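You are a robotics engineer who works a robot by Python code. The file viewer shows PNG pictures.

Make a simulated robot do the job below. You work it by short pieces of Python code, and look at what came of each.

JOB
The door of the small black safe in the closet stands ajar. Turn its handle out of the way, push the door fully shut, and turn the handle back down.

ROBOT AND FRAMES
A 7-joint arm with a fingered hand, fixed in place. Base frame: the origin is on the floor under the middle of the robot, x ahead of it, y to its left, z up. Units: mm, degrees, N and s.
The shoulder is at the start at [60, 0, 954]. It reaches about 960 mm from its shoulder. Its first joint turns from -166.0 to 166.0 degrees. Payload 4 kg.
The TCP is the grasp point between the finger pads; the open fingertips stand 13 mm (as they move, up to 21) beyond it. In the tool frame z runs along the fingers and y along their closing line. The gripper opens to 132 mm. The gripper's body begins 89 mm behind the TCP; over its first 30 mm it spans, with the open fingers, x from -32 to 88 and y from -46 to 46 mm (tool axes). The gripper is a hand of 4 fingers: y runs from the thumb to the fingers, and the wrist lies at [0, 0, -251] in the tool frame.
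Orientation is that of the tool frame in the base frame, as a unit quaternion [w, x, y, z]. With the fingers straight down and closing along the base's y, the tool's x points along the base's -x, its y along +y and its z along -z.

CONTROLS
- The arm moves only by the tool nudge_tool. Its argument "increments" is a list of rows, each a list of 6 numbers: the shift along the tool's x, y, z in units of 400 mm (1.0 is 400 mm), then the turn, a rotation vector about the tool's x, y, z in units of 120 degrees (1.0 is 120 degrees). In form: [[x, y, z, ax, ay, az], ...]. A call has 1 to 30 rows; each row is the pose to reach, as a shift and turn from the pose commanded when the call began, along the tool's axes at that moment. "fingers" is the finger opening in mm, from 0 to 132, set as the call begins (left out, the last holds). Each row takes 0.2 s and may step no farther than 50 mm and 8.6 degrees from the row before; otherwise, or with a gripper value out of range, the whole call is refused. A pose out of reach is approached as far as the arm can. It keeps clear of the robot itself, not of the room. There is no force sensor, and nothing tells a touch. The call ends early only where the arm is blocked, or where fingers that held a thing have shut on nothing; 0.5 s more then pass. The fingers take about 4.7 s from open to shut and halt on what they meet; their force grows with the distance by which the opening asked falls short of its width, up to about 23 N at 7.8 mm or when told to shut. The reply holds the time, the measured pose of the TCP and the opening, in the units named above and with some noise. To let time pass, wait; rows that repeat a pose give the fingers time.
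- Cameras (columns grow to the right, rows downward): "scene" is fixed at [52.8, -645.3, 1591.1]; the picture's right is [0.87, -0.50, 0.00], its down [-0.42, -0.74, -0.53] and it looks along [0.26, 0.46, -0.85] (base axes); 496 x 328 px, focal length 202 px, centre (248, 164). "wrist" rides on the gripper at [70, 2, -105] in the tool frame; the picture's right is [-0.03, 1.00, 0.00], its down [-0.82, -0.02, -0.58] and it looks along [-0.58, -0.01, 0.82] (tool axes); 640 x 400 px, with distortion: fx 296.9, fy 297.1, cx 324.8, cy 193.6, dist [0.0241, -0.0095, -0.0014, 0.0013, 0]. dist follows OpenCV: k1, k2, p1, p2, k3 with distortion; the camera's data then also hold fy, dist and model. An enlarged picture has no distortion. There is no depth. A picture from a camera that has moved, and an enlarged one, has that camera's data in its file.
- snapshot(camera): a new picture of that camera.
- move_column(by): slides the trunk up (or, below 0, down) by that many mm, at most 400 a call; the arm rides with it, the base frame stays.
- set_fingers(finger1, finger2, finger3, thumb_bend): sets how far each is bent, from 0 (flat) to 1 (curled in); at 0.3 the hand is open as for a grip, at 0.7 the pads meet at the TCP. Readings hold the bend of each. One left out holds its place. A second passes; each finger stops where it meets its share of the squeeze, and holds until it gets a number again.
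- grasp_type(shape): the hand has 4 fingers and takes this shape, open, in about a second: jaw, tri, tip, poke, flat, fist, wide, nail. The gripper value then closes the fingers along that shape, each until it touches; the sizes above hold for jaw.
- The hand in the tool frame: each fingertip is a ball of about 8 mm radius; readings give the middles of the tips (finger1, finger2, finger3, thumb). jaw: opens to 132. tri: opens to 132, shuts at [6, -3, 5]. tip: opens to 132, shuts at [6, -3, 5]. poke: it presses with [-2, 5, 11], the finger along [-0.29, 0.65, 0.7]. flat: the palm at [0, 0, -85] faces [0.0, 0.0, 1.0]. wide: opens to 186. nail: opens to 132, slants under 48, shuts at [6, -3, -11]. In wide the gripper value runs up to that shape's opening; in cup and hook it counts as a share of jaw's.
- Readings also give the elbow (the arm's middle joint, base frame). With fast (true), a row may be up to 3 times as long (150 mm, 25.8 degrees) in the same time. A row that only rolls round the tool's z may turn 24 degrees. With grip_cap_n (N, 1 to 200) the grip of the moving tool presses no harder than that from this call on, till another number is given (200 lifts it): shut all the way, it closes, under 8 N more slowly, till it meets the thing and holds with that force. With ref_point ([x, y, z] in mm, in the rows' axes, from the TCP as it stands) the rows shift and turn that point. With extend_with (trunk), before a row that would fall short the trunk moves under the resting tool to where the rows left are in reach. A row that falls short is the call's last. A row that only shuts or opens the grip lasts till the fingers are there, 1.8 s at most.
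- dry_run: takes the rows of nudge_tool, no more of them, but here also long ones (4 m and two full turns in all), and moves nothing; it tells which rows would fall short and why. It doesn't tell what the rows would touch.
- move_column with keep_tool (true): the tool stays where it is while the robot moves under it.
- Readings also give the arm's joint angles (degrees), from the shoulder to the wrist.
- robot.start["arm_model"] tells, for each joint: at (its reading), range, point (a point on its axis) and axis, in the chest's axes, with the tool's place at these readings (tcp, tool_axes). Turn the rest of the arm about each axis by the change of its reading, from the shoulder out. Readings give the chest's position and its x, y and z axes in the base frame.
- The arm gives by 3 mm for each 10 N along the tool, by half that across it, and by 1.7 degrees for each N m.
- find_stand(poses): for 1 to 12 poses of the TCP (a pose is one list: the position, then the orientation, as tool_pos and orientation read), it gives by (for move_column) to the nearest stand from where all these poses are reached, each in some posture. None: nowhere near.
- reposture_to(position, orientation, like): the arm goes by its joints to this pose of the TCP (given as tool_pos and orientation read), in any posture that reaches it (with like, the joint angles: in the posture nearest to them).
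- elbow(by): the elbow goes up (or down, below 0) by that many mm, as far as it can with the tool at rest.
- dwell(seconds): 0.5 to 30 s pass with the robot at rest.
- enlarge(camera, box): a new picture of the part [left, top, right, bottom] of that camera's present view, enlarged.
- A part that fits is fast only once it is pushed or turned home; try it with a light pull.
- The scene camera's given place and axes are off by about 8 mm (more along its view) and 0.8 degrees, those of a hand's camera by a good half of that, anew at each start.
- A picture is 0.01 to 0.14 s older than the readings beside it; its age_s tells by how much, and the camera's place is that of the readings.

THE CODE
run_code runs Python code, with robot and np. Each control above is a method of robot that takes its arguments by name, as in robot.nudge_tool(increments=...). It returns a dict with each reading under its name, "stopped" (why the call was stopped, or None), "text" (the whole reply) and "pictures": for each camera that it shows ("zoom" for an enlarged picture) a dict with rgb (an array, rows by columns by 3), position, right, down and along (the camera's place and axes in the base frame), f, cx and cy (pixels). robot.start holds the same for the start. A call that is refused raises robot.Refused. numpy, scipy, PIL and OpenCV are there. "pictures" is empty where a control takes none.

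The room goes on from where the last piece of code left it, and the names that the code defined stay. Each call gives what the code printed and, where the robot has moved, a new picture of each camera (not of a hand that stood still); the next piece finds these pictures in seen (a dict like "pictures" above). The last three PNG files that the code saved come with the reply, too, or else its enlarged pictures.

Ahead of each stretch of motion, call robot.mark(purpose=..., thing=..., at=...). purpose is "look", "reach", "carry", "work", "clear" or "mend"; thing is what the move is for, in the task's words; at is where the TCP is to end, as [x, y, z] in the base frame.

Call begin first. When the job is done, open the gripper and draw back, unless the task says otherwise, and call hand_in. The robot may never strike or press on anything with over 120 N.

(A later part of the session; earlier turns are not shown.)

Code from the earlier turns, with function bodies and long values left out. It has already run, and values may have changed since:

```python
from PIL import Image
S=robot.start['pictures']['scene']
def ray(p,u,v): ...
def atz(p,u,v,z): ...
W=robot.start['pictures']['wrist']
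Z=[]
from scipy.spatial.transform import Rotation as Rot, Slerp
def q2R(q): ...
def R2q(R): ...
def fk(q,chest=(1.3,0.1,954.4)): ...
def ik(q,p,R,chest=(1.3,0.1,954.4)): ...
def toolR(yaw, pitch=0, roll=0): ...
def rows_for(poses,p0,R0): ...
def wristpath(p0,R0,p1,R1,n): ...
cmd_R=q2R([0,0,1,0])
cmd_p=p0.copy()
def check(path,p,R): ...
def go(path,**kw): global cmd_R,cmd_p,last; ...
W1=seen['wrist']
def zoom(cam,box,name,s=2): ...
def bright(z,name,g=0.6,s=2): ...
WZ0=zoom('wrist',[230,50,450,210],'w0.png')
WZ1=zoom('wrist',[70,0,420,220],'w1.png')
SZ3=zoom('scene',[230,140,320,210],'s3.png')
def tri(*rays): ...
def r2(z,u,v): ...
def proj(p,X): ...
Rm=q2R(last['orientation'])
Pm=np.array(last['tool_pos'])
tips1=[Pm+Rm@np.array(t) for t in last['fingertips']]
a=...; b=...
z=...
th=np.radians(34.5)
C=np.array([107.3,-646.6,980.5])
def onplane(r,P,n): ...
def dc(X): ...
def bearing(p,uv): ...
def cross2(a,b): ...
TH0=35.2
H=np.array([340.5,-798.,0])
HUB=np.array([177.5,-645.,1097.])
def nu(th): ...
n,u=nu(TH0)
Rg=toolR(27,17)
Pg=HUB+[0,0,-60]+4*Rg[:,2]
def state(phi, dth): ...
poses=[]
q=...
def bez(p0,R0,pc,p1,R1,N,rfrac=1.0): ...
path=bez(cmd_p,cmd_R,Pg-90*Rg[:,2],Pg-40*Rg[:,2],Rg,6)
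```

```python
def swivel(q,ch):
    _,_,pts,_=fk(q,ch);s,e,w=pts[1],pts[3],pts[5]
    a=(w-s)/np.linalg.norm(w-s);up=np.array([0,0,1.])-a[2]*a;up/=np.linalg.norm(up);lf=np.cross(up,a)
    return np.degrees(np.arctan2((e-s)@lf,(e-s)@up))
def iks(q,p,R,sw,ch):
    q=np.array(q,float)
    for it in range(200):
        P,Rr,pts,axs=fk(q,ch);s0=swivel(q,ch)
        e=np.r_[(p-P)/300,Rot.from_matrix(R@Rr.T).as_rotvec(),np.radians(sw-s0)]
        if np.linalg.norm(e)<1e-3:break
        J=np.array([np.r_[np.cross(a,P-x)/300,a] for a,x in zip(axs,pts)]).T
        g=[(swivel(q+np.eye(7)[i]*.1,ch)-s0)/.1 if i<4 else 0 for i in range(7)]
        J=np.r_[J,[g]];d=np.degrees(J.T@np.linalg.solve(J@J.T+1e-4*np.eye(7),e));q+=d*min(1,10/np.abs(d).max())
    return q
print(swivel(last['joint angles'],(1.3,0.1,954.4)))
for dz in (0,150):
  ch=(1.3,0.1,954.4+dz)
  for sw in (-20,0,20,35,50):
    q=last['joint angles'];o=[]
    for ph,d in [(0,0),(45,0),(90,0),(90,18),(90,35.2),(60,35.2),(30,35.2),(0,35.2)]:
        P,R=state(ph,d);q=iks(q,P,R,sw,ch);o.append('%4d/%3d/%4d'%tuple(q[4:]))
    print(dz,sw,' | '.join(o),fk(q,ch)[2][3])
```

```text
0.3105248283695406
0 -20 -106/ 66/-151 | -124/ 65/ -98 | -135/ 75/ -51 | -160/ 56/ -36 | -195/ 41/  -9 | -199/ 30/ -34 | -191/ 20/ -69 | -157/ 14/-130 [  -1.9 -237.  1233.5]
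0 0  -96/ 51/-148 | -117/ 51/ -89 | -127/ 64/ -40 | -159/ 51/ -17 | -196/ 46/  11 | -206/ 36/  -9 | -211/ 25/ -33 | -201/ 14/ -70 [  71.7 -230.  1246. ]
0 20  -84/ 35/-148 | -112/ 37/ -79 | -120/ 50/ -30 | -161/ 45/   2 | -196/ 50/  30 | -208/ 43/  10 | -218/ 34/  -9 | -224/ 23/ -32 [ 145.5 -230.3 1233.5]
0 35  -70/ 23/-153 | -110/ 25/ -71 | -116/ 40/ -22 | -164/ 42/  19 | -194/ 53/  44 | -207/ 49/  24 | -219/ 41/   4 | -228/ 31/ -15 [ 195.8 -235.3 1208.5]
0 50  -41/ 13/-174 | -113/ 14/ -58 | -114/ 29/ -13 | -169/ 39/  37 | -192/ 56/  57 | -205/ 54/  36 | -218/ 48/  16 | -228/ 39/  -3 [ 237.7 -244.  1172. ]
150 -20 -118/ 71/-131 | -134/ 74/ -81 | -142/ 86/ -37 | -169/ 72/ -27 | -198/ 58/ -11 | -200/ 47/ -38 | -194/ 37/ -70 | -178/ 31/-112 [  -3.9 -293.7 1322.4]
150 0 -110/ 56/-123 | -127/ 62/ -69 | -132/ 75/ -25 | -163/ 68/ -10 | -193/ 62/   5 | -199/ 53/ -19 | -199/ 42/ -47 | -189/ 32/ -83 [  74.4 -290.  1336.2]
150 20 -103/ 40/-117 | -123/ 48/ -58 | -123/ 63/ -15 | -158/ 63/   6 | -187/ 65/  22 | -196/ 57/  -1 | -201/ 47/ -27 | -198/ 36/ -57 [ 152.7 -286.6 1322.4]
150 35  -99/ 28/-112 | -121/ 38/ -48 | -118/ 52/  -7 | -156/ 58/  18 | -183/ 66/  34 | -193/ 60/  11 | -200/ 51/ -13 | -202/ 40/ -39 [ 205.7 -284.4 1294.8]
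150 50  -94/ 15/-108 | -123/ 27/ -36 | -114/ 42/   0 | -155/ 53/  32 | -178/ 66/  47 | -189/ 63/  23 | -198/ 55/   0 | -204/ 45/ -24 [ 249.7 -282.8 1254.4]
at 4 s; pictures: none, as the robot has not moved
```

```python
def state2(phi,dth,a,b,r,dep=4):
    R=toolR(TH0+b,a);P=HUB+[0,0,-r]+dep*R[:,2]
    A=Rot.from_rotvec(-n*np.radians(phi)).as_matrix();B=Rot.from_euler('z',dth,degrees=True).as_matrix()
    P=HUB+A@(P-HUB);return H+B@(P-H),B@A@R
print('open door: wrist x')
for r_ in (45,55,65):
  for a,b in [(8,0),(12,0),(16,0),(20,0),(12,-3),(16,3)]:
    print(r_,a,b,[int((lambda P,R:(P-251*R[:,2])[0])(*state2(ph,0,a,b,r_))) for ph in (0,30,60,90)])
print('shut door')
for dz in (-100,0):
 ch=(1.3,0.1,954.4+dz)
 for a,b in [(12,0),(6,5),(0,8),(-4,12)]:
  for sw in (-30,-15,0):
    q=last['joint angles'];o=[]
    for ph,d in [(90,18),(90,35.2),(60,35.2),(30,35.2),(0,35.2)]:
        P,R=state2(ph,d,a,b,52);q=iks(q,P,R,sw,ch);o.append('%4d/%3d/%4d'%tuple(q[4:]))
    print(dz,a,b,sw,' | '.join(o))
```

```text
open door: wrist x
45 8 0 [318, 322, 326, 327]
45 12 0 [316, 314, 312, 311]
45 16 0 [314, 304, 298, 295]
45 20 0 [311, 295, 283, 279]
45 12 -3 [306, 305, 306, 311]
45 16 3 [324, 313, 302, 295]
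55 8 0 [318, 326, 333, 335]
55 12 0 [316, 318, 319, 319]
55 16 0 [314, 309, 305, 303]
55 20 0 [311, 299, 290, 287]
55 12 -3 [306, 309, 313, 319]
55 16 3 [324, 317, 309, 303]
65 8 0 [318, 331, 340, 343]
65 12 0 [316, 322, 326, 327]
65 16 0 [314, 313, 312, 311]
65 20 0 [311, 303, 297, 295]
65 12 -3 [306, 313, 321, 327]
65 16 3 [324, 321, 317, 311]
shut door
-100 12 0 -30 -133/ 47/ -67 | -158/ 19/ -47 | -141/ 17/ -93 | -124/ 20/-138 | -117/ 26/-173
-100 12 0 -15 -130/ 39/ -57 | -177/ 17/ -15 | -163/ 12/ -58 | -135/ 12/-115 | -119/ 17/-160
-100 12 0 0 -131/ 30/ -44 | -197/ 19/  16 | -198/ 13/ -12 | -178/  8/ -61 | -135/  8/-132
-100 6 5 -30 -120/ 52/ -78 | -128/ 23/ -74 | -125/ 27/-106 | -127/ 32/-133 | -132/ 36/-159
-100 6 5 -15 -113/ 42/ -71 | -136/ 15/ -54 | -128/ 19/ -91 | -129/ 24/-120 | -133/ 28/-145
-100 6 5 0 -107/ 32/ -65 | -162/ 10/ -16 | -144/ 12/ -63 | -137/ 16/ -99 | -139/ 21/-127
-100 0 8 -30 -112/ 58/ -84 | -114/ 30/ -87 | -122/ 36/-109 | -132/ 41/-129 | -142/ 44/-150
-100 0 8 -15 -103/ 48/ -80 | -110/ 21/ -79 | -119/ 28/ -99 | -130/ 33/-118 | -141/ 37/-137
-100 0 8 0  -93/ 39/ -78 | -109/ 12/ -68 | -119/ 19/ -87 | -131/ 25/-104 | -143/ 31/-122
-100 -4 12 -30 -105/ 62/ -91 | -102/ 35/ -99 | -116/ 43/-114 | -130/ 49/-130 | -144/ 52/-148
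-100 -4 12 -15  -94/ 53/ -89 |  -92/ 26/ -97 | -109/ 34/-108 | -126/ 41/-121 | -141/ 45/-136
-100 -4 12 0  -82/ 44/ -89 |  -78/ 17/ -99 | -102/ 25/-103 | -122/ 32/-111 | -140/ 39/-124
0 12 0 -30 -146/ 55/ -53 | -175/ 32/ -32 | -165/ 28/ -70 | -152/ 28/-111 | -143/ 32/-148
0 12 0 -15 -144/ 49/ -41 | -182/ 32/ -11 | -176/ 26/ -46 | -163/ 24/ -87 | -150/ 26/-129
0 12 0 0 -144/ 42/ -27 | -190/ 33/   8 | -188/ 27/ -22 | -179/ 22/ -60 | -163/ 21/-104
0 6 5 -30 -132/ 57/ -62 | -153/ 32/ -50 | -148/ 35/ -84 | -147/ 39/-114 | -149/ 44/-142
0 6 5 -15 -128/ 49/ -52 | -161/ 27/ -30 | -153/ 29/ -66 | -150/ 33/ -98 | -150/ 38/-127
0 6 5 0 -126/ 39/ -42 | -172/ 25/  -5 | -163/ 25/ -43 | -156/ 28/ -79 | -154/ 33/-110
0 0 8 -30 -123/ 62/ -68 | -137/ 36/ -63 | -140/ 43/ -89 | -146/ 49/-114 | -154/ 53/-137
0 0 8 -15 -117/ 52/ -61 | -140/ 29/ -48 | -140/ 36/ -76 | -145/ 42/-101 | -152/ 48/-124
0 0 8 0 -111/ 42/ -55 | -147/ 22/ -28 | -143/ 29/ -60 | -146/ 36/ -86 | -152/ 43/-110
0 -4 12 -30 -115/ 64/ -75 | -124/ 38/ -75 | -132/ 48/ -96 | -142/ 56/-116 | -154/ 60/-137
0 -4 12 -15 -107/ 54/ -70 | -122/ 29/ -65 | -129/ 40/ -86 | -139/ 49/-105 | -150/ 55/-125
0 -4 12 0  -98/ 44/ -67 | -123/ 20/ -51 | -127/ 31/ -75 | -137/ 41/ -94 | -148/ 50/-113
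at 4 s; pictures: none, as the robot has not moved
```

```python
SZ4=zoom('scene',[195,85,315,175],'s4.png')
_,_,pts,axs=fk(last['joint angles'])
for i in (4,5,6):print(pts[i],2*proj(SZ4,pts[i]),'mm/px',((pts[i]-S['position'])@S['along'])/SZ4['f']/2,axs[i].round(2))
```

```text
3.65 times; it has an f, cx and cy of its own 736.0 222.5 287.9 (328, 496, 3)
[ 189.1 -134.2 1268.4] [  74.7 -142.7] mm/px 0.36893672995096866 [ 0.5 -0.5 -0.7]
[ 297.3 -251.  1109.9] [479.7 256.7] mm/px 0.443679567548153 [-0.7  0.2 -0.7]
[ 275.8 -317.6 1109.9] [516.4 377. ] mm/px 0.419243140115547 [-0.3 -0.9  0. ]
at 4 s; pictures: s4.png
```

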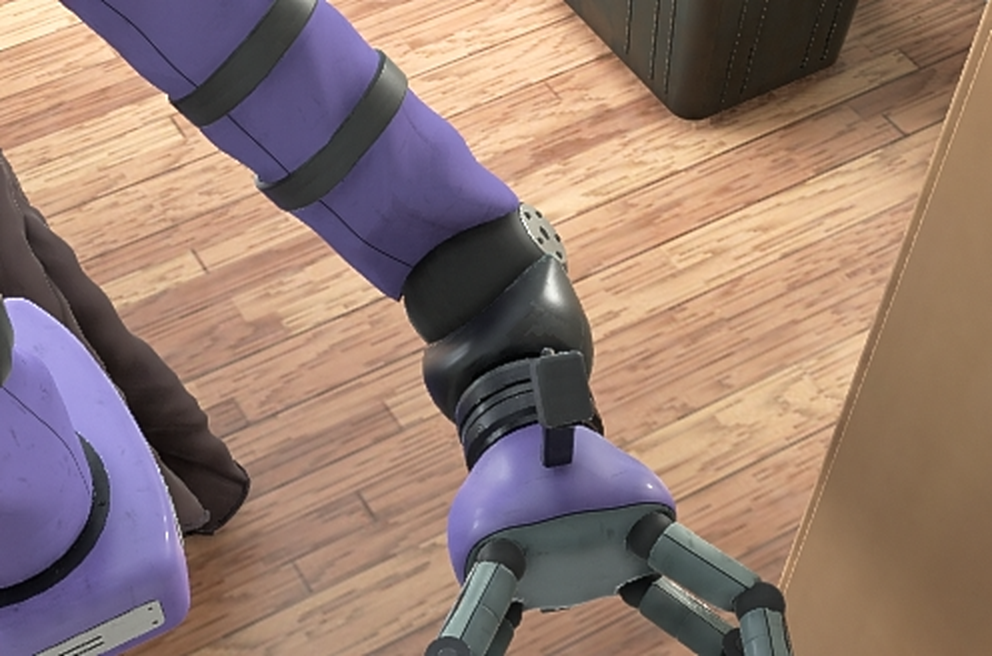

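```python
Pg,Rg=state2(0,0,13,0,52,5)
Rp=toolR(29,12);Pp=Pg-40*Rp[:,2]
path=bez(cmd_p,cmd_R,Pg-90*toolR(22,13)[:,2],Pp,Rp,6)
q=last['joint angles']
for P,R in path+[(Pg,Rg)]:
    q=ik(q,P,R);print(P,P-251*R[:,2],q)
print(check(path,cmd_p,cmd_R))
assert max((P-251*R[:,2])[0] for P,R in path)<322
robot.mark(purpose='reach',thing="safe's handle",at=[float(v) for v in Pg])
r=go(path,fingers=56)
```

```text
[ 215.6 -506.9 1100.2] [ 298.2 -269.9 1106.1] [  45.8    9.6   -3.2  125.3 -110.7   68.1 -131.2]
[ 211.7 -532.3 1086.3] [ 302.1 -298.7 1101.5] [  47.4   13.3   -4.2  121.1 -109.1   65.7 -131.9]
[ 206.7 -560.  1072.6] [ 306.1 -331.1 1098.8] [  49.1   17.2   -5.1  115.9 -106.4   62.9 -134. ]
[ 201.4 -585.  1061.9] [ 309.4 -361.5 1099.2] [  50.8   20.6   -5.7  110.5 -102.9   60.4 -137.1]
[ 196.7 -603.9 1055.3] [ 311.6 -385.6 1101.7] [  52.2   23.1   -6.   105.9  -99.2   58.7 -140.7]
[ 193.7 -614.8 1052.2] [ 312.7 -400.  1104.4] [  53.1   24.6   -6.   103.   -96.7   57.8 -143.2]
[ 174.7 -649.  1043.9] [ 315.7 -449.1 1100.3] [  55.5   30.8   -6.9   93.2  -90.6   59.1 -148.3]
(np.float64(31.311169133694992), np.float64(3.4337668416362144))
clock: 5.8
tool_pos: [194.3, -616.1, 1050.6]
orientation: [-0.544, -0.396, 0.667, -0.32]
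gripper_width: 55.3
shape: jaw
bend: [0.53, 0.53, 0.53, 0.53]
fingertips: [[17.7, 36.4, 6.7], [-17.2, 36.2, 6.0], [-18.9, -35.9, 6.0], [17.2, -35.8, 5.6]]
joint angles: [54.1, 24.8, -4.7, 102.8, -97.2, 58.3, -143.2]
elbow: [170.2, -152.8, 1271.3]
joints allow a turn about the tool's z of: [310.0, -30.0]
trunk travel left (down, up): [-399.0, 191.0]
chest position: [1.4, 0.0, 954.4]
chest axes: [[1.0, 0.0001, -0.0002], [-0.0001, 1.0, 0.0001], [0.0002, -0.0001, 1.0]]
stopped None
err [ 0.6 -1.3 -1.6] [ 0.2  0.3 -0.3]
at 6 s; pictures: scene, wrist
```

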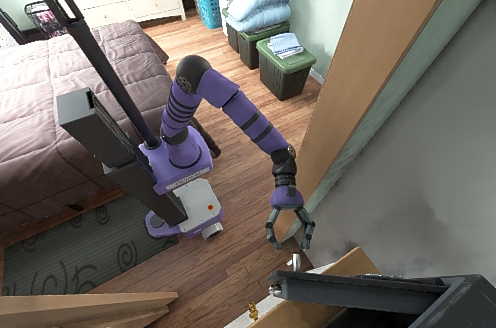

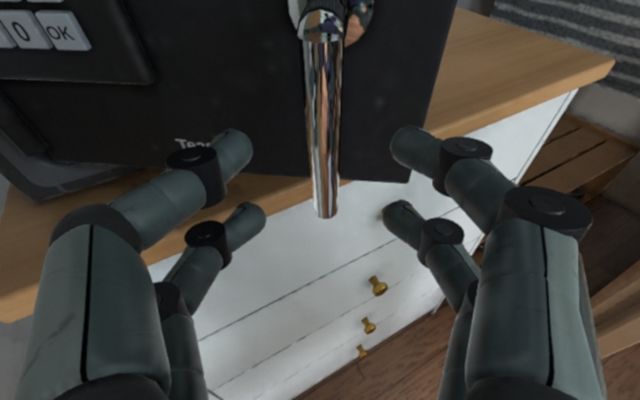

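```python
W2=seen['wrist']
WZ2=zoom('wrist',[160,0,520,225],'w2.png');bright(WZ2,'w2.png',0.75)
SZ5=zoom('scene',[250,225,332,280],'s5.png')
Rm=q2R(last['orientation']);Pm=np.array(last['tool_pos'])
for t in last['fingertips']: print('tip',2*proj(SZ5,Pm+Rm@np.array(t)),2*proj(WZ2,Pm+Rm@np.array(t)))
for X in [HUB+[0,0,8.4]+3*n,HUB+[0,0,-106],C]:print(2*proj(WZ2,X),2*proj(SZ5,X))
```

```text
1.78 times; it has an f, cx and cy of its own 529.0 294.1 340.9 (397, 640, 3)
5.96 times; it has an f, cx and cy of its own 1204.3 -8.4 -363.8 (328, 496, 3)
tip [336.5 270.2] [905.1 470.3]
tip [313.8 259.1] [865.4 720.6]
tip [642.  252.2] [319.3 741.9]
tip [688.  257.2] [264.2 493.8]
[576.4  32.6] [565.6 346.8]
[596.8 744.8] [461.8 435.2]
[885.7 641.6] [199.6 622.2]
at 6 s; pictures: w2.png, s5.png
```

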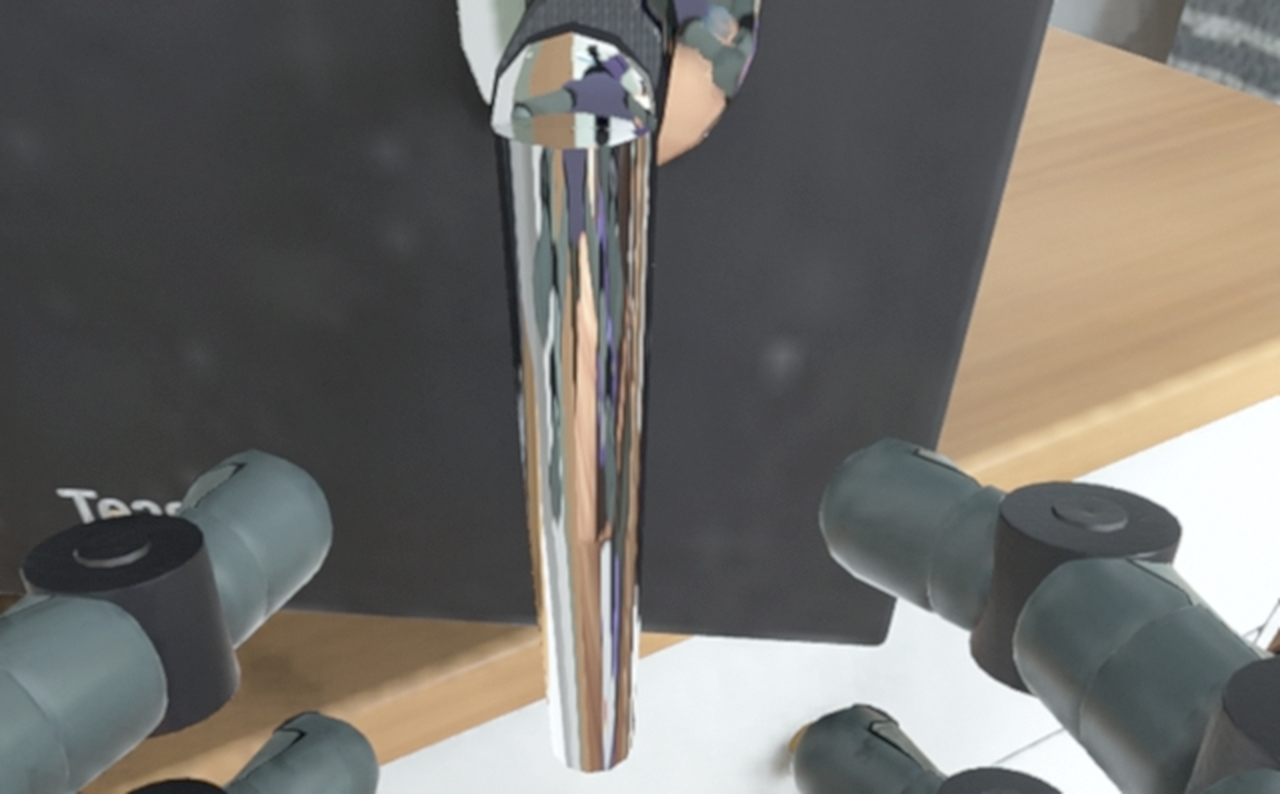

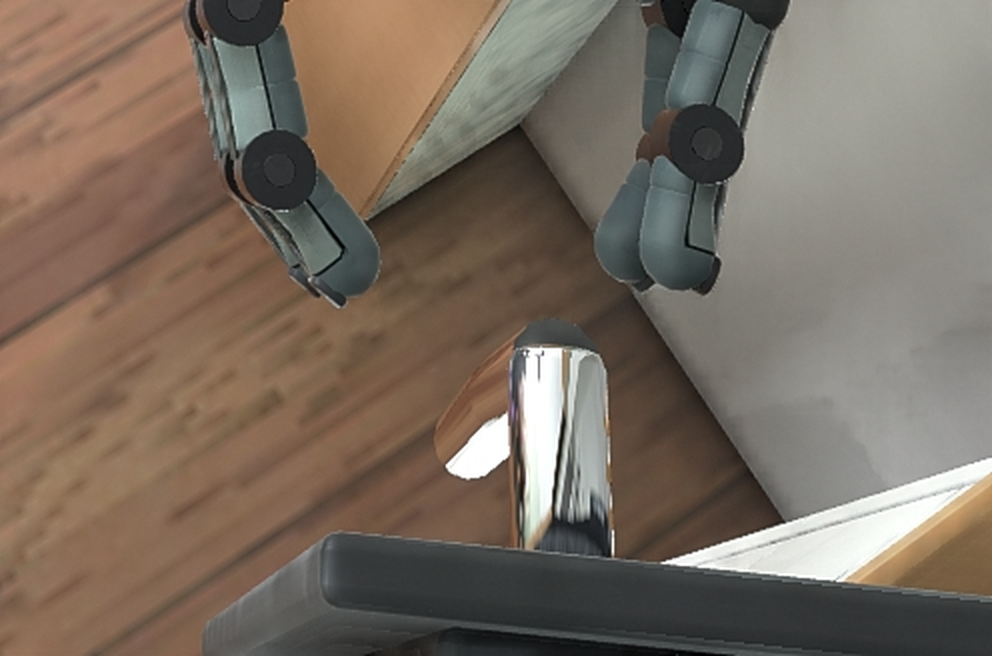

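```python
cmd_p=cmd_p+np.array([0.8,-0.7,-1.1])
Pg,Rg=state2(0,0,13,0,52,3)
path=bez(cmd_p,cmd_R,(cmd_p+Pg)/2,Pg,Rg,3)
robot.mark(purpose='reach',thing="safe's handle",at=[float(v) for v in Pg])
r=go(path,fingers=36)
r=go([(Pg,Rg)],fingers=0)
SZ6=zoom('scene',[245,235,345,302],'s6.png')
```

```text
clock: 6.9
tool_pos: [175.4, -648.0, 1043.5]
orientation: [-0.553, -0.361, 0.695, -0.285]
gripper_width: 31.9
shape: jaw
bend: [0.62, 0.62, 0.62, 0.6]
fingertips: [[18.6, 21.3, 4.1], [-17.8, 21.2, 3.6], [-18.8, -21.0, 4.6], [17.8, -22.1, 4.0]]
joint angles: [56.1, 30.6, -5.7, 93.2, -90.7, 59.7, -148.6]
elbow: [182.7, -187.2, 1255.6]
joints allow a turn about the tool's z of: [320.0, -20.0]
trunk travel left (down, up): [-399.0, 191.0]
chest position: [1.3, 0.1, 954.4]
chest axes: [[1.0, 0.0001, -0.0001], [-0.0001, 1.0, 0.0], [0.0001, 0.0, 1.0]]
stopped None
err [-0.4 -0.6 -0.8] [-0.1 -0.1 -0.2]
clock: 9.0
tool_pos: [175.7, -647.8, 1043.4]
orientation: [-0.55, -0.364, 0.695, -0.284]
gripper_width: 8.9
shape: jaw
bend: [0.71, 0.68, 0.68, 0.68]
fingertips: [[18.3, 7.0, 3.9], [-17.6, 12.7, 4.2], [-17.7, -12.8, 4.0], [17.6, -7.6, 4.1]]
joint angles: [56.2, 30.7, -5.6, 93.0, -90.4, 59.5, -149.1]
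elbow: [182.7, -187.2, 1255.6]
joints allow a turn about the tool's z of: [320.0, -20.0]
trunk travel left (down, up): [-399.0, 191.0]
chest position: [1.4, -0.2, 954.4]
chest axes: [[1.0, 0.0001, -0.0002], [-0.0001, 1.0, 0.0003], [0.0002, -0.0003, 1.0]]
stopped None
err [-0.1 -0.4 -0.9] [ 0.2 -0.5 -0.4]
4.90 times; it has an f, cx and cy of its own 988.6 17.9 -347.6 (328, 496, 3)
at 9 s; pictures: scene, wrist, s6.png
```

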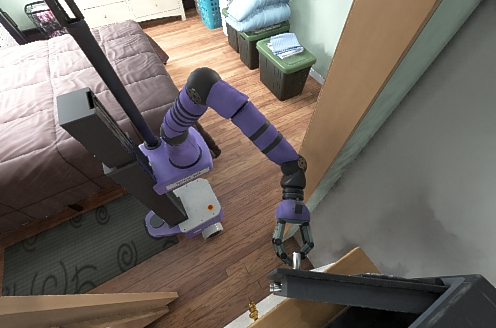

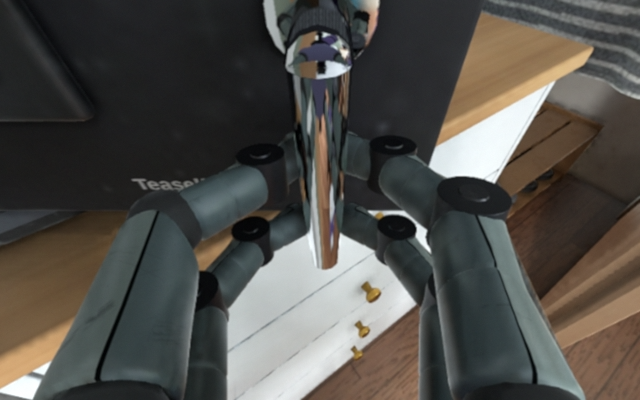

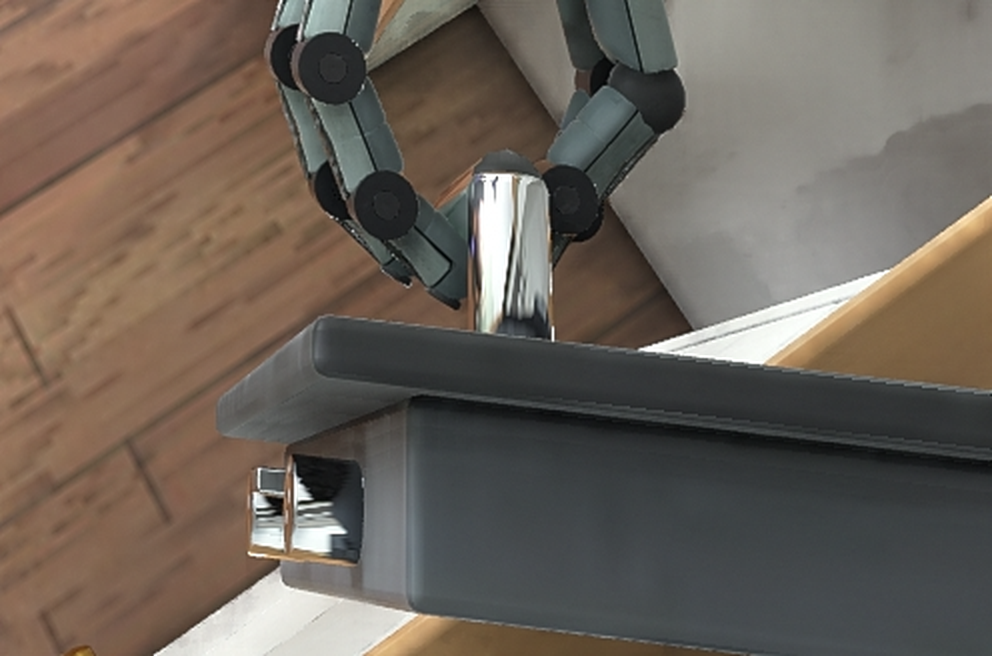

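```python
print(atz(Z[0],332/2,270/2,1219),atz(SZ6,320/2,314/2,1219))
a=atz(SZ6,320/2,314/2,1219);b=atz(SZ6,990/2,392/2,1219);print(np.degrees(np.arctan2(-(b-a)[1],(b-a)[0])))
a=atz(Z[0],332/2,270/2,1219);b=atz(Z[0],990/2,337/2,1219);print(np.degrees(np.arctan2(-(b-a)[1],(b-a)[0])))
print(atz(Z[0],543/2,100/2,1105.4),atz(SZ6,507/2,174/2,1105.4))
W3=seen['wrist']
WZ3=zoom('wrist',[200,0,440,290],'w3.png');bright(WZ3,'w3.png',0.7)
print(atz(W3,319,32,1105.4),atz(WZ2,574/2,33/2,1105.4),tri(r2(WZ0,517,184),r2(WZ2,574,33)),tri(r2(WZ0,832,690),r2(WZ2,886,646)))
```

```text
[ 107.2 -646.  1219. ] [ 109.4 -642.8 1219. ]
35.886638860657094
35.1036692416768
[ 178.1 -642.1 1105.4] [ 179.5 -639.6 1105.4]
1.38 times; it has an f, cx and cy of its own 409.7 326.8 263.9 (397, 640, 3)
[ 180.4 -642.  1105.4] [ 179.5 -642.6 1105.4] (array([ 177.1, -647.1, 1104. ]), array([0.1, 0.1])) (array([ 106. , -646.9,  979.1]), array([0.7, 0.7]))
at 9 s; pictures: w3.png
```

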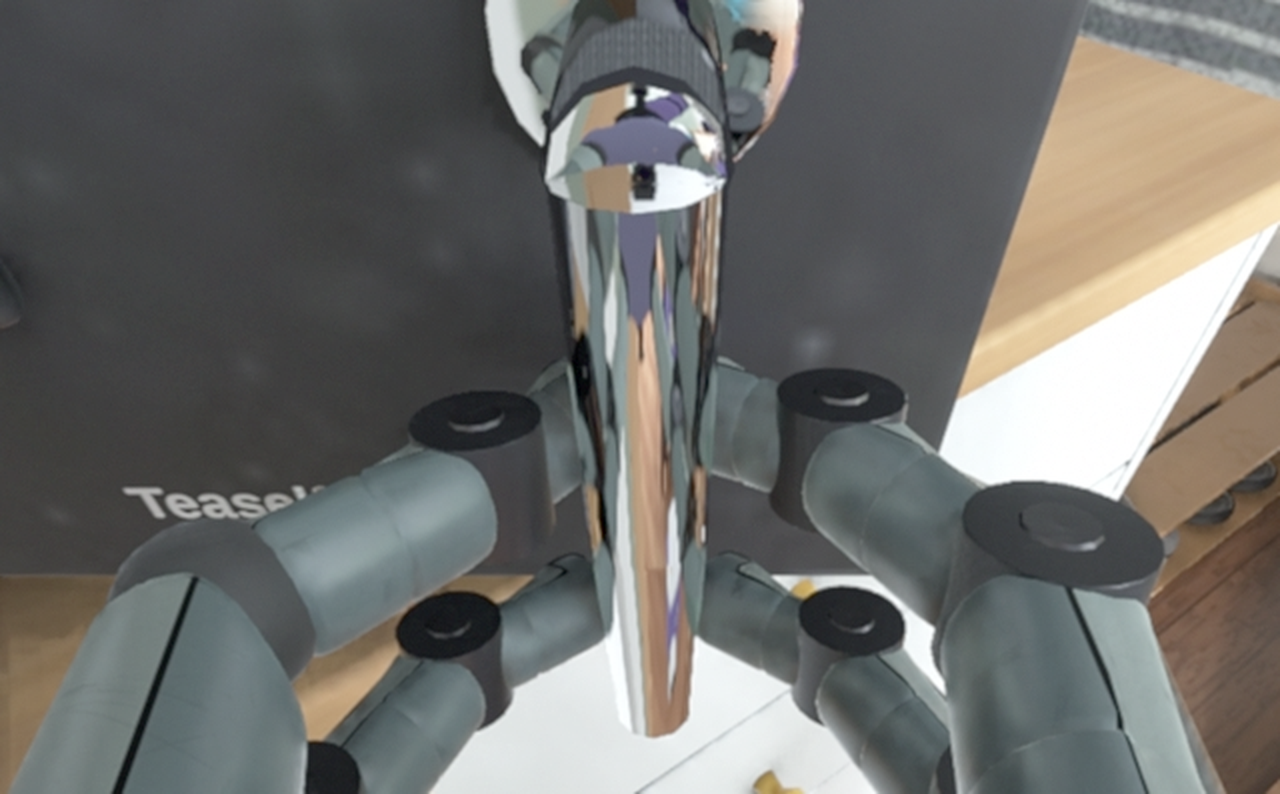

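```python
HUB=np.array([177.5,-645.,1096.5])
def rot_about(P,R,pt,axis,deg):
    A=Rot.from_rotvec(np.array(axis,float)*np.radians(deg)).as_matrix();return pt+A@(P-pt),A@R
n1,u1=nu(35.9);HUB1=HUB+3*n
def turned(ph): return rot_about(Pg,Rg,HUB1,-n1,ph)
print([(ph,(turned(ph)[0]-251*turned(ph)[1][:,2])) for ph in (0,30,60,90)])
robot.mark(purpose='work',thing="safe's handle",at=[float(v) for v in turned(24)[0]])
r=go([turned(p) for p in (3,8,14,20,24)])
SZ7=zoom('scene',[245,235,345,302],'s7.png')
```

```text
[(0, array([ 316.8, -447.5, 1100.8])), (30, array([ 315.4, -446.5, 1098.8])), (60, array([ 315. , -446.2, 1096.1])), (90, array([ 315.7, -446.7, 1093.6]))]
clock: 10.5
tool_pos: [188.9, -657.6, 1051.2]
orientation: [-0.472, -0.237, 0.736, -0.423]
gripper_width: 0.0
shape: jaw
bend: [0.72, 0.65, 0.74, 0.7]
fingertips: [[18.0, 4.8, 3.7], [-18.3, 16.8, 6.2], [-17.8, 0.1, 1.7], [17.7, -6.5, 5.8]]
joint angles: [55.8, 30.3, -6.4, 93.9, -95.6, 56.3, -122.6]
elbow: [180.7, -185.5, 1254.0]
joints allow a turn about the tool's z of: [290.0, -50.0]
trunk travel left (down, up): [-399.0, 191.0]
chest position: [-0.6, 0.3, 954.0]
chest axes: [[1.0, 0.0001, 0.0005], [-0.0001, 1.0, -0.0008], [-0.0005, 0.0008, 1.0]]
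stopped None
err [-4.1  2.2  2.3] [-0.2  0.4 -0.4]
4.90 times; it has an f, cx and cy of its own 988.6 17.9 -347.6 (328, 496, 3)
at 10 s; pictures: scene, wrist, s7.png
```

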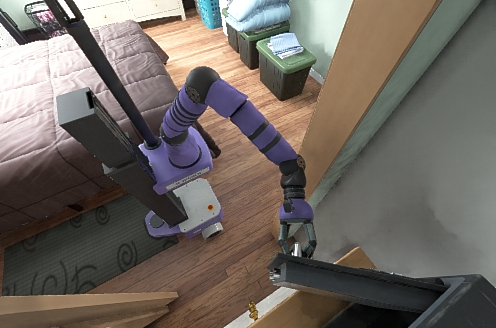

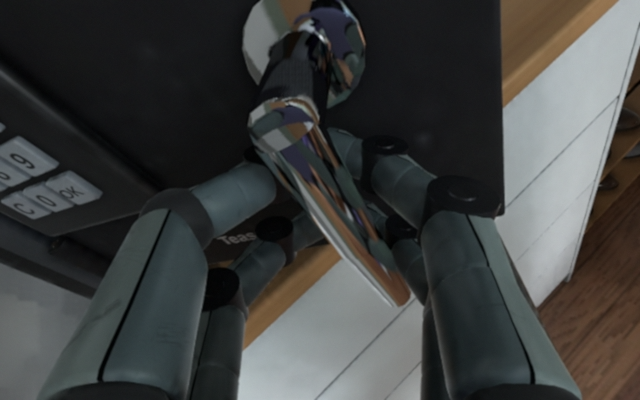

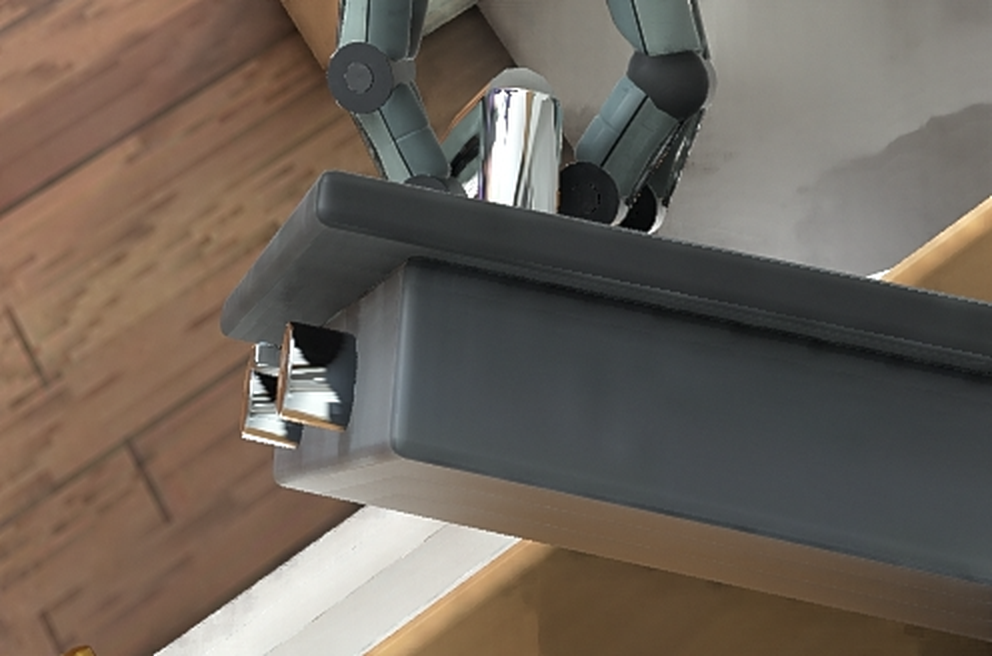

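```python
a=atz(SZ7,325/2,170/2,1219);b=atz(SZ7,990/2,305/2,1219);print(a,np.degrees(np.arctan2(-(b-a)[1],(b-a)[0])))
hubtop=atz(SZ7,523/2,89/2,1105.4);print('hubtop',hubtop)
W4=seen['wrist']
Rm=q2R(last['orientation']);Pm=np.array(last['tool_pos'])
TH2=41.8
n2,u2=nu(TH2);HUB2=hubtop-3*n2-[0,0,8.9]
print(HUB2,rot_about(HUB,np.eye(3),H,[0,0,1],-(TH2-35.2))[0])
for uv in [(283,122),(398,297)]:
    X=onplane(ray(W4,*uv),HUB2,n2);print(X,(X-HUB2)@u2,X[2]-HUB2[2])
for rr in (0,35,70,105):print(rr,Rm.T@(HUB2+[0,0,-rr]-Pm))
print('tips to face',[round(float((Pm+Rm@np.array(t)-(HUB2-41*n2))@n2),1) for t in last['fingertips']])
R6=q2R([-0.55,-0.364,0.695,-0.284]);P6=np.array([175.7,-647.8,1043.4])
for uv,x in [((336,68),26),((386,203),26),((647,98),18),((569,200),26)]:
    print(R6.T@(onplane(r2(SZ6,*uv),P6+x*R6[:,0],R6[:,0])-P6))
R5=q2R([-0.544,-0.396,0.667,-0.32]);P5=np.array([194.3,-616.1,1050.6])
for uv,x in [((246,5),26),((280,169),26),((707,144),26)]:
    print(R5.T@(onplane(r2(SZ5,*uv),P5+x*R5[:,0],R5[:,0])-P5))
R3=q2R([0.572,0.415,-0.572,0.417]);P3=np.array([219.3,-490.2,1109.2])
for uv,x in [((315,208),18),((246,329),26),((264,436),26),((508,175),18),((648,262),18),((675,353),26)]:
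    print(R3.T@(onplane(r2(SZ3,*uv),P3+x*R3[:,0],R3[:,0])-P3))
WZ4=zoom('wrist',[180,0,520,330],'w4.png');bright(WZ4,'w4.png',0.7)
```

```text
[ 122.8 -624.7 1219. ] 40.69128764822045
hubtop [ 193.8 -626.8 1105.4]
[ 191.8 -629.1 1096.5] [ 196.2 -627.3 1096.5]
[ 194.2 -631.2 1097.8] 3.2235765906673493 1.3106545877158169
[ 194.8 -631.8  983.9] 4.0972703488365845 -112.5862552832973
0 [ 40.7  -5.1 -34.5]
35 [  9.4   8.9 -27.6]
70 [-22.   22.8 -20.7]
105 [-53.3  36.8 -13.9]
tips to face [9.1, 14.8, 20.8, 8.4]
[ 26.   37.2 -40.9]
[ 26.   24.  -11.5]
[ 18.  -40.8 -40.4]
[ 26.  -19.8 -16.1]
[ 26.   52.9 -44.9]
[ 26.   47.8 -12.9]
[ 26.  -39.8 -16.1]
[ 18.   29.6 -83. ]
[ 26.   58.3 -43.8]
[ 26.   60.4 -11.3]
[ 18.  -28.3 -82.3]
[ 18.  -59.  -45.5]
[ 26.  -54.2 -12.3]
1.21 times; it has an f, cx and cy of its own 360.1 290.3 231.9 (397, 640, 3)
at 10 s; pictures: w4.png
```

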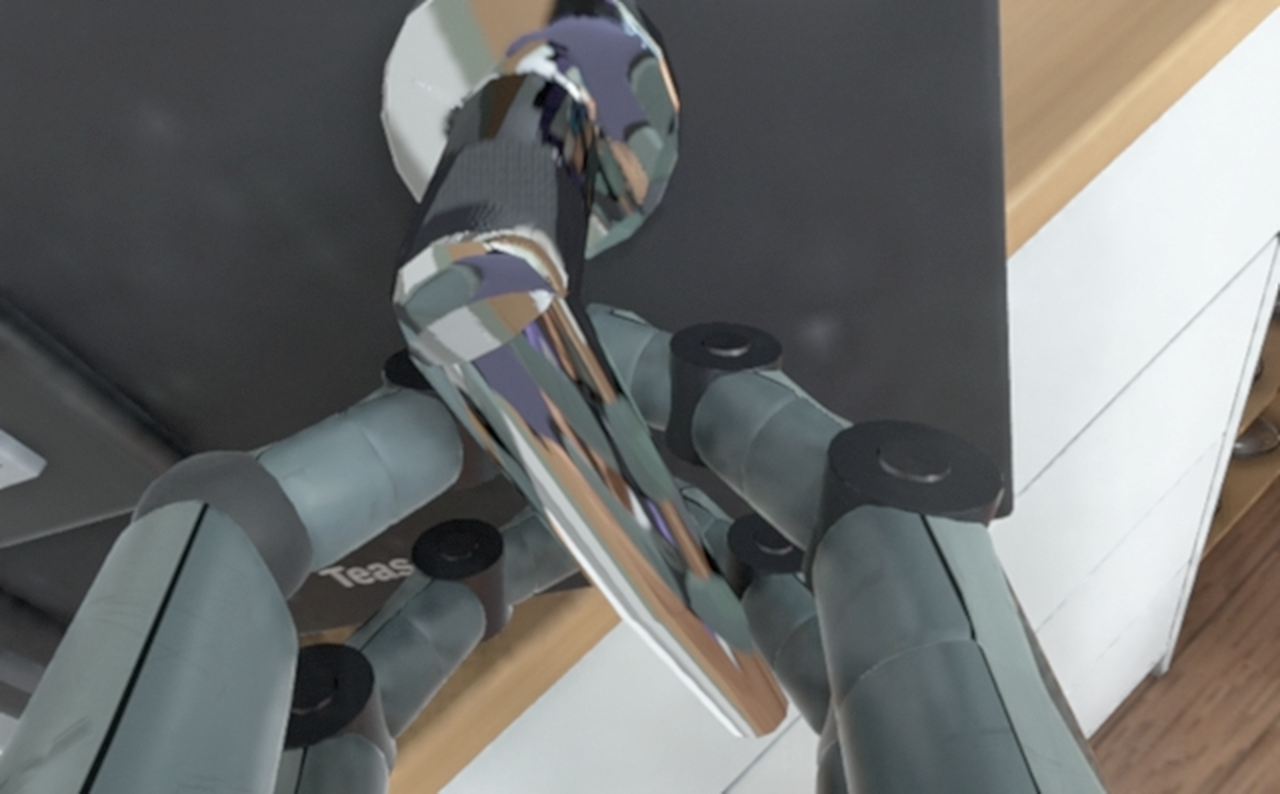

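```python
def hub(th): return rot_about(HUB,np.eye(3),H,[0,0,1],-(th-35.2))[0]
def finger_pts(w):
    ty=w/2+8;pip=np.interp(ty,[7,36,54,74],[39,50,58.5,68]);dip=np.interp(ty,[7,36,54,74],[22,44,58,75])
    out=[]
    for x,s in [(18,1),(-18,1),(-18,-1),(18,-1)]:
        k=np.array([[x,s*29,-83],[x,s*pip,-42],[x,s*dip,-13.5],[x,s*ty,4.5]])
        out.append(np.concatenate([np.linspace(k[i],k[i+1],14) for i in range(3)]))
    return np.array(out)
def lever_dir(th,phi):   # phi: toward the free edge (anticlockwise from the front)
    nn,uu=nu(th);p=np.radians(phi);return -np.sin(p)*uu-np.cos(p)*np.array([0,0,1.])
def gaps(P,R,w,th,phi):
    F=finger_pts(w)@R.T+P-hub(th);d=lever_dir(th,phi);t=np.clip(F@d,0,105)
    D=np.linalg.norm(F-t[...,None]*d,axis=-1)-16.5;i=D.argmin(1)
    return D.min(1),t[np.arange(4),i]
def stemgap(P,R,w,th):
    F=finger_pts(w)@R.T+P-hub(th);d=-nu(th)[0];t=np.clip(F@d,-3,41)
    return (np.linalg.norm(F-t[...,None]*d,axis=-1)-18).min()
def facegap(P,R,w,th): return (finger_pts(w)[:,-1]@R.T+P-hub(th))@nu(th)[0]+41-8.5
def hand(th,psi,r,yaw,pitch,roll,w=0,gap=0):
    R=toolR(yaw,pitch,roll);P=hub(th)+r*lever_dir(th,psi)
    return P+nu(th)[0]*(gap-facegap(P,R,w,th).min()),R
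def describe(P,R,w,th,q,ch=(1.3,0.1,954.4)):
    ph=np.arange(-40,130,1.);g=np.array([gaps(P,R,w,th,p)[0] for p in ph])
    v=P-hub(th);psi=np.degrees(np.arctan2(-v@nu(th)[1],-v[2]))
    sel=np.abs(ph-psi)<16+w*0.3;c=ph[sel][g[sel].min(1).argmax()];lo=hi=c
    while lo>-40 and gaps(P,R,w,th,lo-1)[0].min()>0:lo-=1
    while hi<130 and gaps(P,R,w,th,hi+1)[0].min()>0:hi+=1
    gl,tl=gaps(P,R,w,th,lo-1);gh,t2=gaps(P,R,w,th,hi+1)
    q=ik(q,P,R,ch)
    print('lever %d(f%d r%d)..%d(f%d r%d) best gap %.1f stem %.0f'%(lo,gl.argmin()+1,tl[gl.argmin()],hi,gh.argmin()+1,t2[gh.argmin()],g[sel].min(1).max(),stemgap(P,R,w,th)),'face',facegap(P,R,w,th),'wx %.0f'%(P-251*R[:,2])[0],q[3:],'sw %.0f'%swivel(q,ch))
    return q
def ypr(R):
    z=R[:,2];yaw=np.degrees(np.arctan2(-z[0],-z[1]));p=np.degrees(np.arcsin(-z[2]))
    return np.array([yaw,p,np.degrees(Rot.from_matrix(toolR(yaw,p).T@R).as_rotvec()[2])])
TH2=40.8
print(ypr(cmd_R));q=describe(Pm,Rm,0,TH2,last['joint angles'])
for a in [(0,55,34,6,0),(15,57,35,2,-14),(32,58,36,-3,-27),(50,60,36,-8,-36),(70,62,35,-12,-42)]:
    q=describe(*hand(TH2,*a),0,TH2,q)
```

```text
[29.9 11.6 24.5]
lever -23(f3 r62)..-12(f2 r66) best gap 4.6 stem 13 face [-0.9  8.1  9.5  0.5] wx 313 [  94.3  -95.8   56.3 -122.2] sw 3
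lever -4(f3 r73)..10(f2 r74) best gap 7.1 stem 20 face [-0.   3.7  5.6  1.9] wx 316 [  96.6  -99.4   62.3 -139. ] sw 5
lever 9(f3 r76)..26(f2 r79) best gap 8.7 stem 22 face [0.  0.3 2.  1.7] wx 308 [  99.7 -103.1   65.4 -147.8] sw 6
lever 24(f3 r78)..40(f2 r82) best gap 6.9 stem 22 face [ 3.  -0.   0.8  3.9] wx 300 [ 103.  -106.6   69.4 -155.8] sw 8
lever 44(f4 r41)..53(f2 r88) best gap 3.8 stem 22 face [6.  0.2 0.  5.8] wx 288 [ 106.5 -110.6   73.1 -160.3] sw 9
lever 69(f4 r38)..69(f2 r94) best gap -1.8 stem 22 face [9. 1. 0. 8.] wx 274 [ 109.6 -114.6   75.4 -163.2] sw 10
at 10 s; pictures: none, as the robot has not moved
```

```python
from scipy.interpolate import PchipInterpolator
def spline(keys,N,ease=0.6):
    P=np.array([k[0] for k in keys]);Rb=keys[len(keys)//2][1]
    V=np.array([Rot.from_matrix(Rb.T@k[1]).as_rotvec() for k in keys])
    d=np.r_[0,np.cumsum(np.hypot(np.linalg.norm(np.diff(P,axis=0),axis=1),150*np.linalg.norm(np.diff(V,axis=0),axis=1)))]
    f=PchipInterpolator(d/d[-1],np.c_[P,V]);out=[]
    for i in range(1,N+1):
        t=i/N;x=f((1-ease)*t+ease*(3*t*t-2*t**3));out.append((x[:3],Rb@Rot.from_rotvec(x[3:]).as_matrix()))
    return out
keys=[(cmd_p,cmd_R),hand(TH2,0,55,34,6,0,0,1),hand(TH2,20,57,35,1,-18,0,1)]
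path=spline(keys,8);print(check(path,cmd_p,cmd_R))
q=last['joint angles']
for P,R in path:q=describe(P,R,0,TH2,q)
robot.mark(purpose='mend',thing="safe's handle",at=[float(v) for v in path[-1][0]])
r=go(path)
SZ8=zoom('scene',[245,235,345,302],'s8.png')
```

```text
(np.float64(6.437922503539111), np.float64(6.997605270014106))
lever -22(f3 r68)..-13(f2 r69) best gap 4.3 stem 18 face [ 0.1  8.7 10.2  1.7] wx 317 [  94.   -96.    56.9 -124.4] sw 4
lever -17(f3 r69)..-7(f2 r71) best gap 4.9 stem 19 face [0.3 7.8 9.5 2. ] wx 318 [  94.4  -96.6   58.4 -128.1] sw 4
lever -12(f3 r71)..-1(f2 r72) best gap 5.6 stem 20 face [0.6 6.6 8.4 2.4] wx 318 [  95.2  -97.5   60.1 -132.5] sw 4
lever -6(f3 r72)..7(f2 r74) best gap 6.2 stem 20 face [0.9 5.3 7.2 2.8] wx 318 [  96.2  -98.8   61.7 -137.1] sw 5
lever 0(f3 r73)..14(f2 r75) best gap 7.0 stem 20 face [1.2 3.9 5.8 3. ] wx 315 [  97.4 -100.2   63.3 -141.7] sw 5
lever 6(f3 r74)..20(f2 r76) best gap 7.7 stem 21 face [1.3 2.7 4.5 3.2] wx 312 [  98.8 -101.7   64.5 -145.5] sw 6
lever 11(f3 r75)..26(f2 r78) best gap 7.8 stem 21 face [1.5 1.7 3.4 3.2] wx 308 [ 100.1 -103.1   65.4 -148.5] sw 6
lever 14(f3 r76)..30(f2 r80) best gap 7.9 stem 21 face [1.5 1.  2.6 3.2] wx 305 [ 101.  -104.1   66.  -150.4] sw 7
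clock: 12.6
tool_pos: [172.4, -643.5, 1046.5]
orientation: [0.662, 0.418, -0.579, 0.228]
gripper_width: 0.5
shape: jaw
bend: [0.73, 0.75, 0.69, 0.71]
fingertips: [[18.0, 3.5, 3.2], [-17.2, -2.2, 0.0], [-18.1, -10.9, 5.2], [18.7, -6.9, 5.2]]
joint angles: [51.7, 33.4, -11.1, 98.5, -102.9, 66.2, -151.5]
elbow: [203.4, -190.6, 1243.6]
joints allow a turn about the tool's z of: [330.0, -20.0]
trunk travel left (down, up): [-399.0, 191.0]
chest position: [1.9, -1.0, 953.0]
chest axes: [[1.0, 0.0001, -0.0015], [-0.0001, 1.0, 0.0013], [0.0015, -0.0013, 1.0]]
stopped None
err [10.9 -6.8  3.6] [-0.1 -0.2  1.2]
4.90 times; it has an f, cx and cy of its own 988.6 17.9 -347.6 (328, 496, 3)
at 13 s; pictures: scene, wrist, s8.png
```

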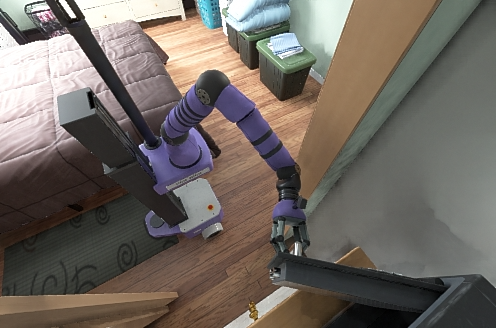

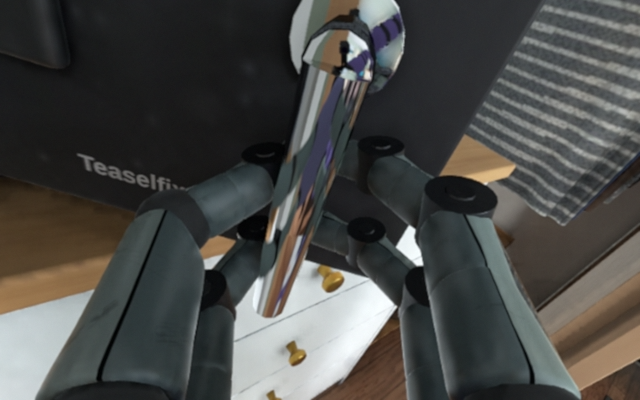

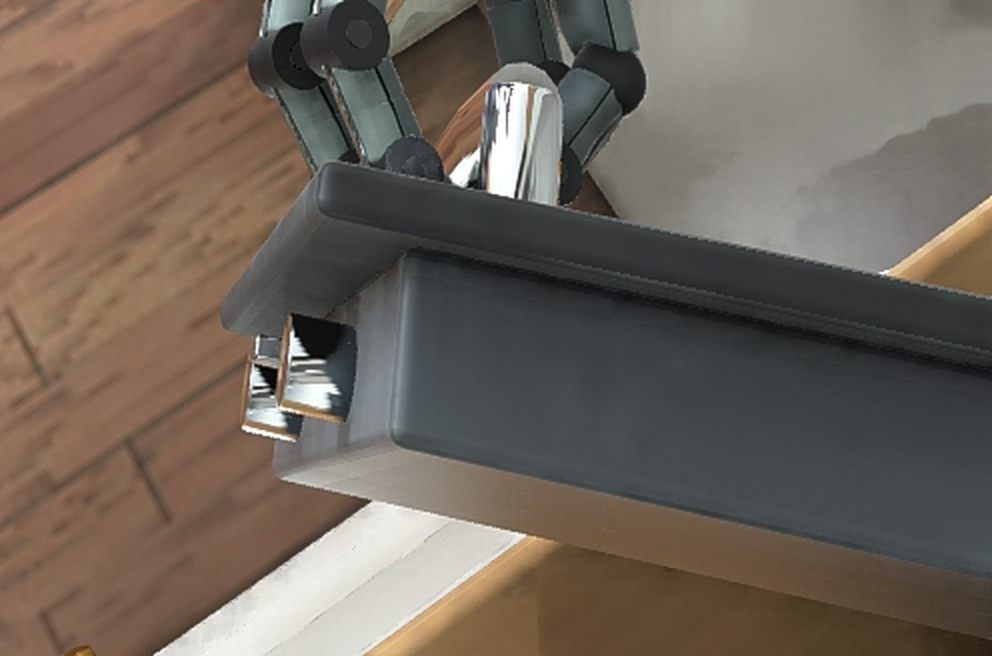

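```python
W5=seen['wrist']
WZ5=zoom('wrist',[180,0,520,330],'w5.png');bright(WZ5,'w5.png',0.7)
a=atz(SZ8,326/2,161/2,1219);b=atz(SZ8,990/2,299/2,1219);print(a,np.degrees(np.arctan2(-(b-a)[1],(b-a)[0])))
def lever_angle(z,L,Rr,th):
    nl=np.cross(r2(z,*L[0])[1],r2(z,*L[1])[1]);nl/=np.linalg.norm(nl)
    nr=np.cross(r2(z,*Rr[0])[1],r2(z,*Rr[1])[1]);nr/=np.linalg.norm(nr)
    m=nl+nr;m/=np.linalg.norm(m);nn,uu=nu(th);d=np.cross(m,nn);d/=np.linalg.norm(d)
    if d@(r2(z,*L[1])[1]-r2(z,*L[0])[1])<0:d=-d
    return round(np.degrees(np.arctan2(d@uu,-d[2])),1),round(float((hub(th)-z['position'])@m),1)
print('free',lever_angle(WZ2,[(496,140),(550,750)],[(657,140),(634,750)],35.2))
print('grip',lever_angle(WZ3,[(548,200),(617,715)],[(730,200),(690,715)],35.9))
print('cw',lever_angle(WZ4,[(415,365),(750,735)],[(570,292),(820,690)],40.8))
im=np.hstack([z['rgb'][10:230,100:320] for z in (SZ6,SZ7,SZ8)])
Image.fromarray(im).resize((1980,660),Image.LANCZOS).save('cmp.png')
```

```text
1.21 times; it has an f, cx and cy of its own 360.1 290.3 231.9 (397, 640, 3)
[ 123.7 -623.5 1219. ] 40.970038088711185
free (np.float64(0.1), -0.6)
grip (np.float64(0.3), -0.4)
cw (np.float64(-3.0), -2.2)
at 13 s; pictures: w5.png, cmp.png
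```

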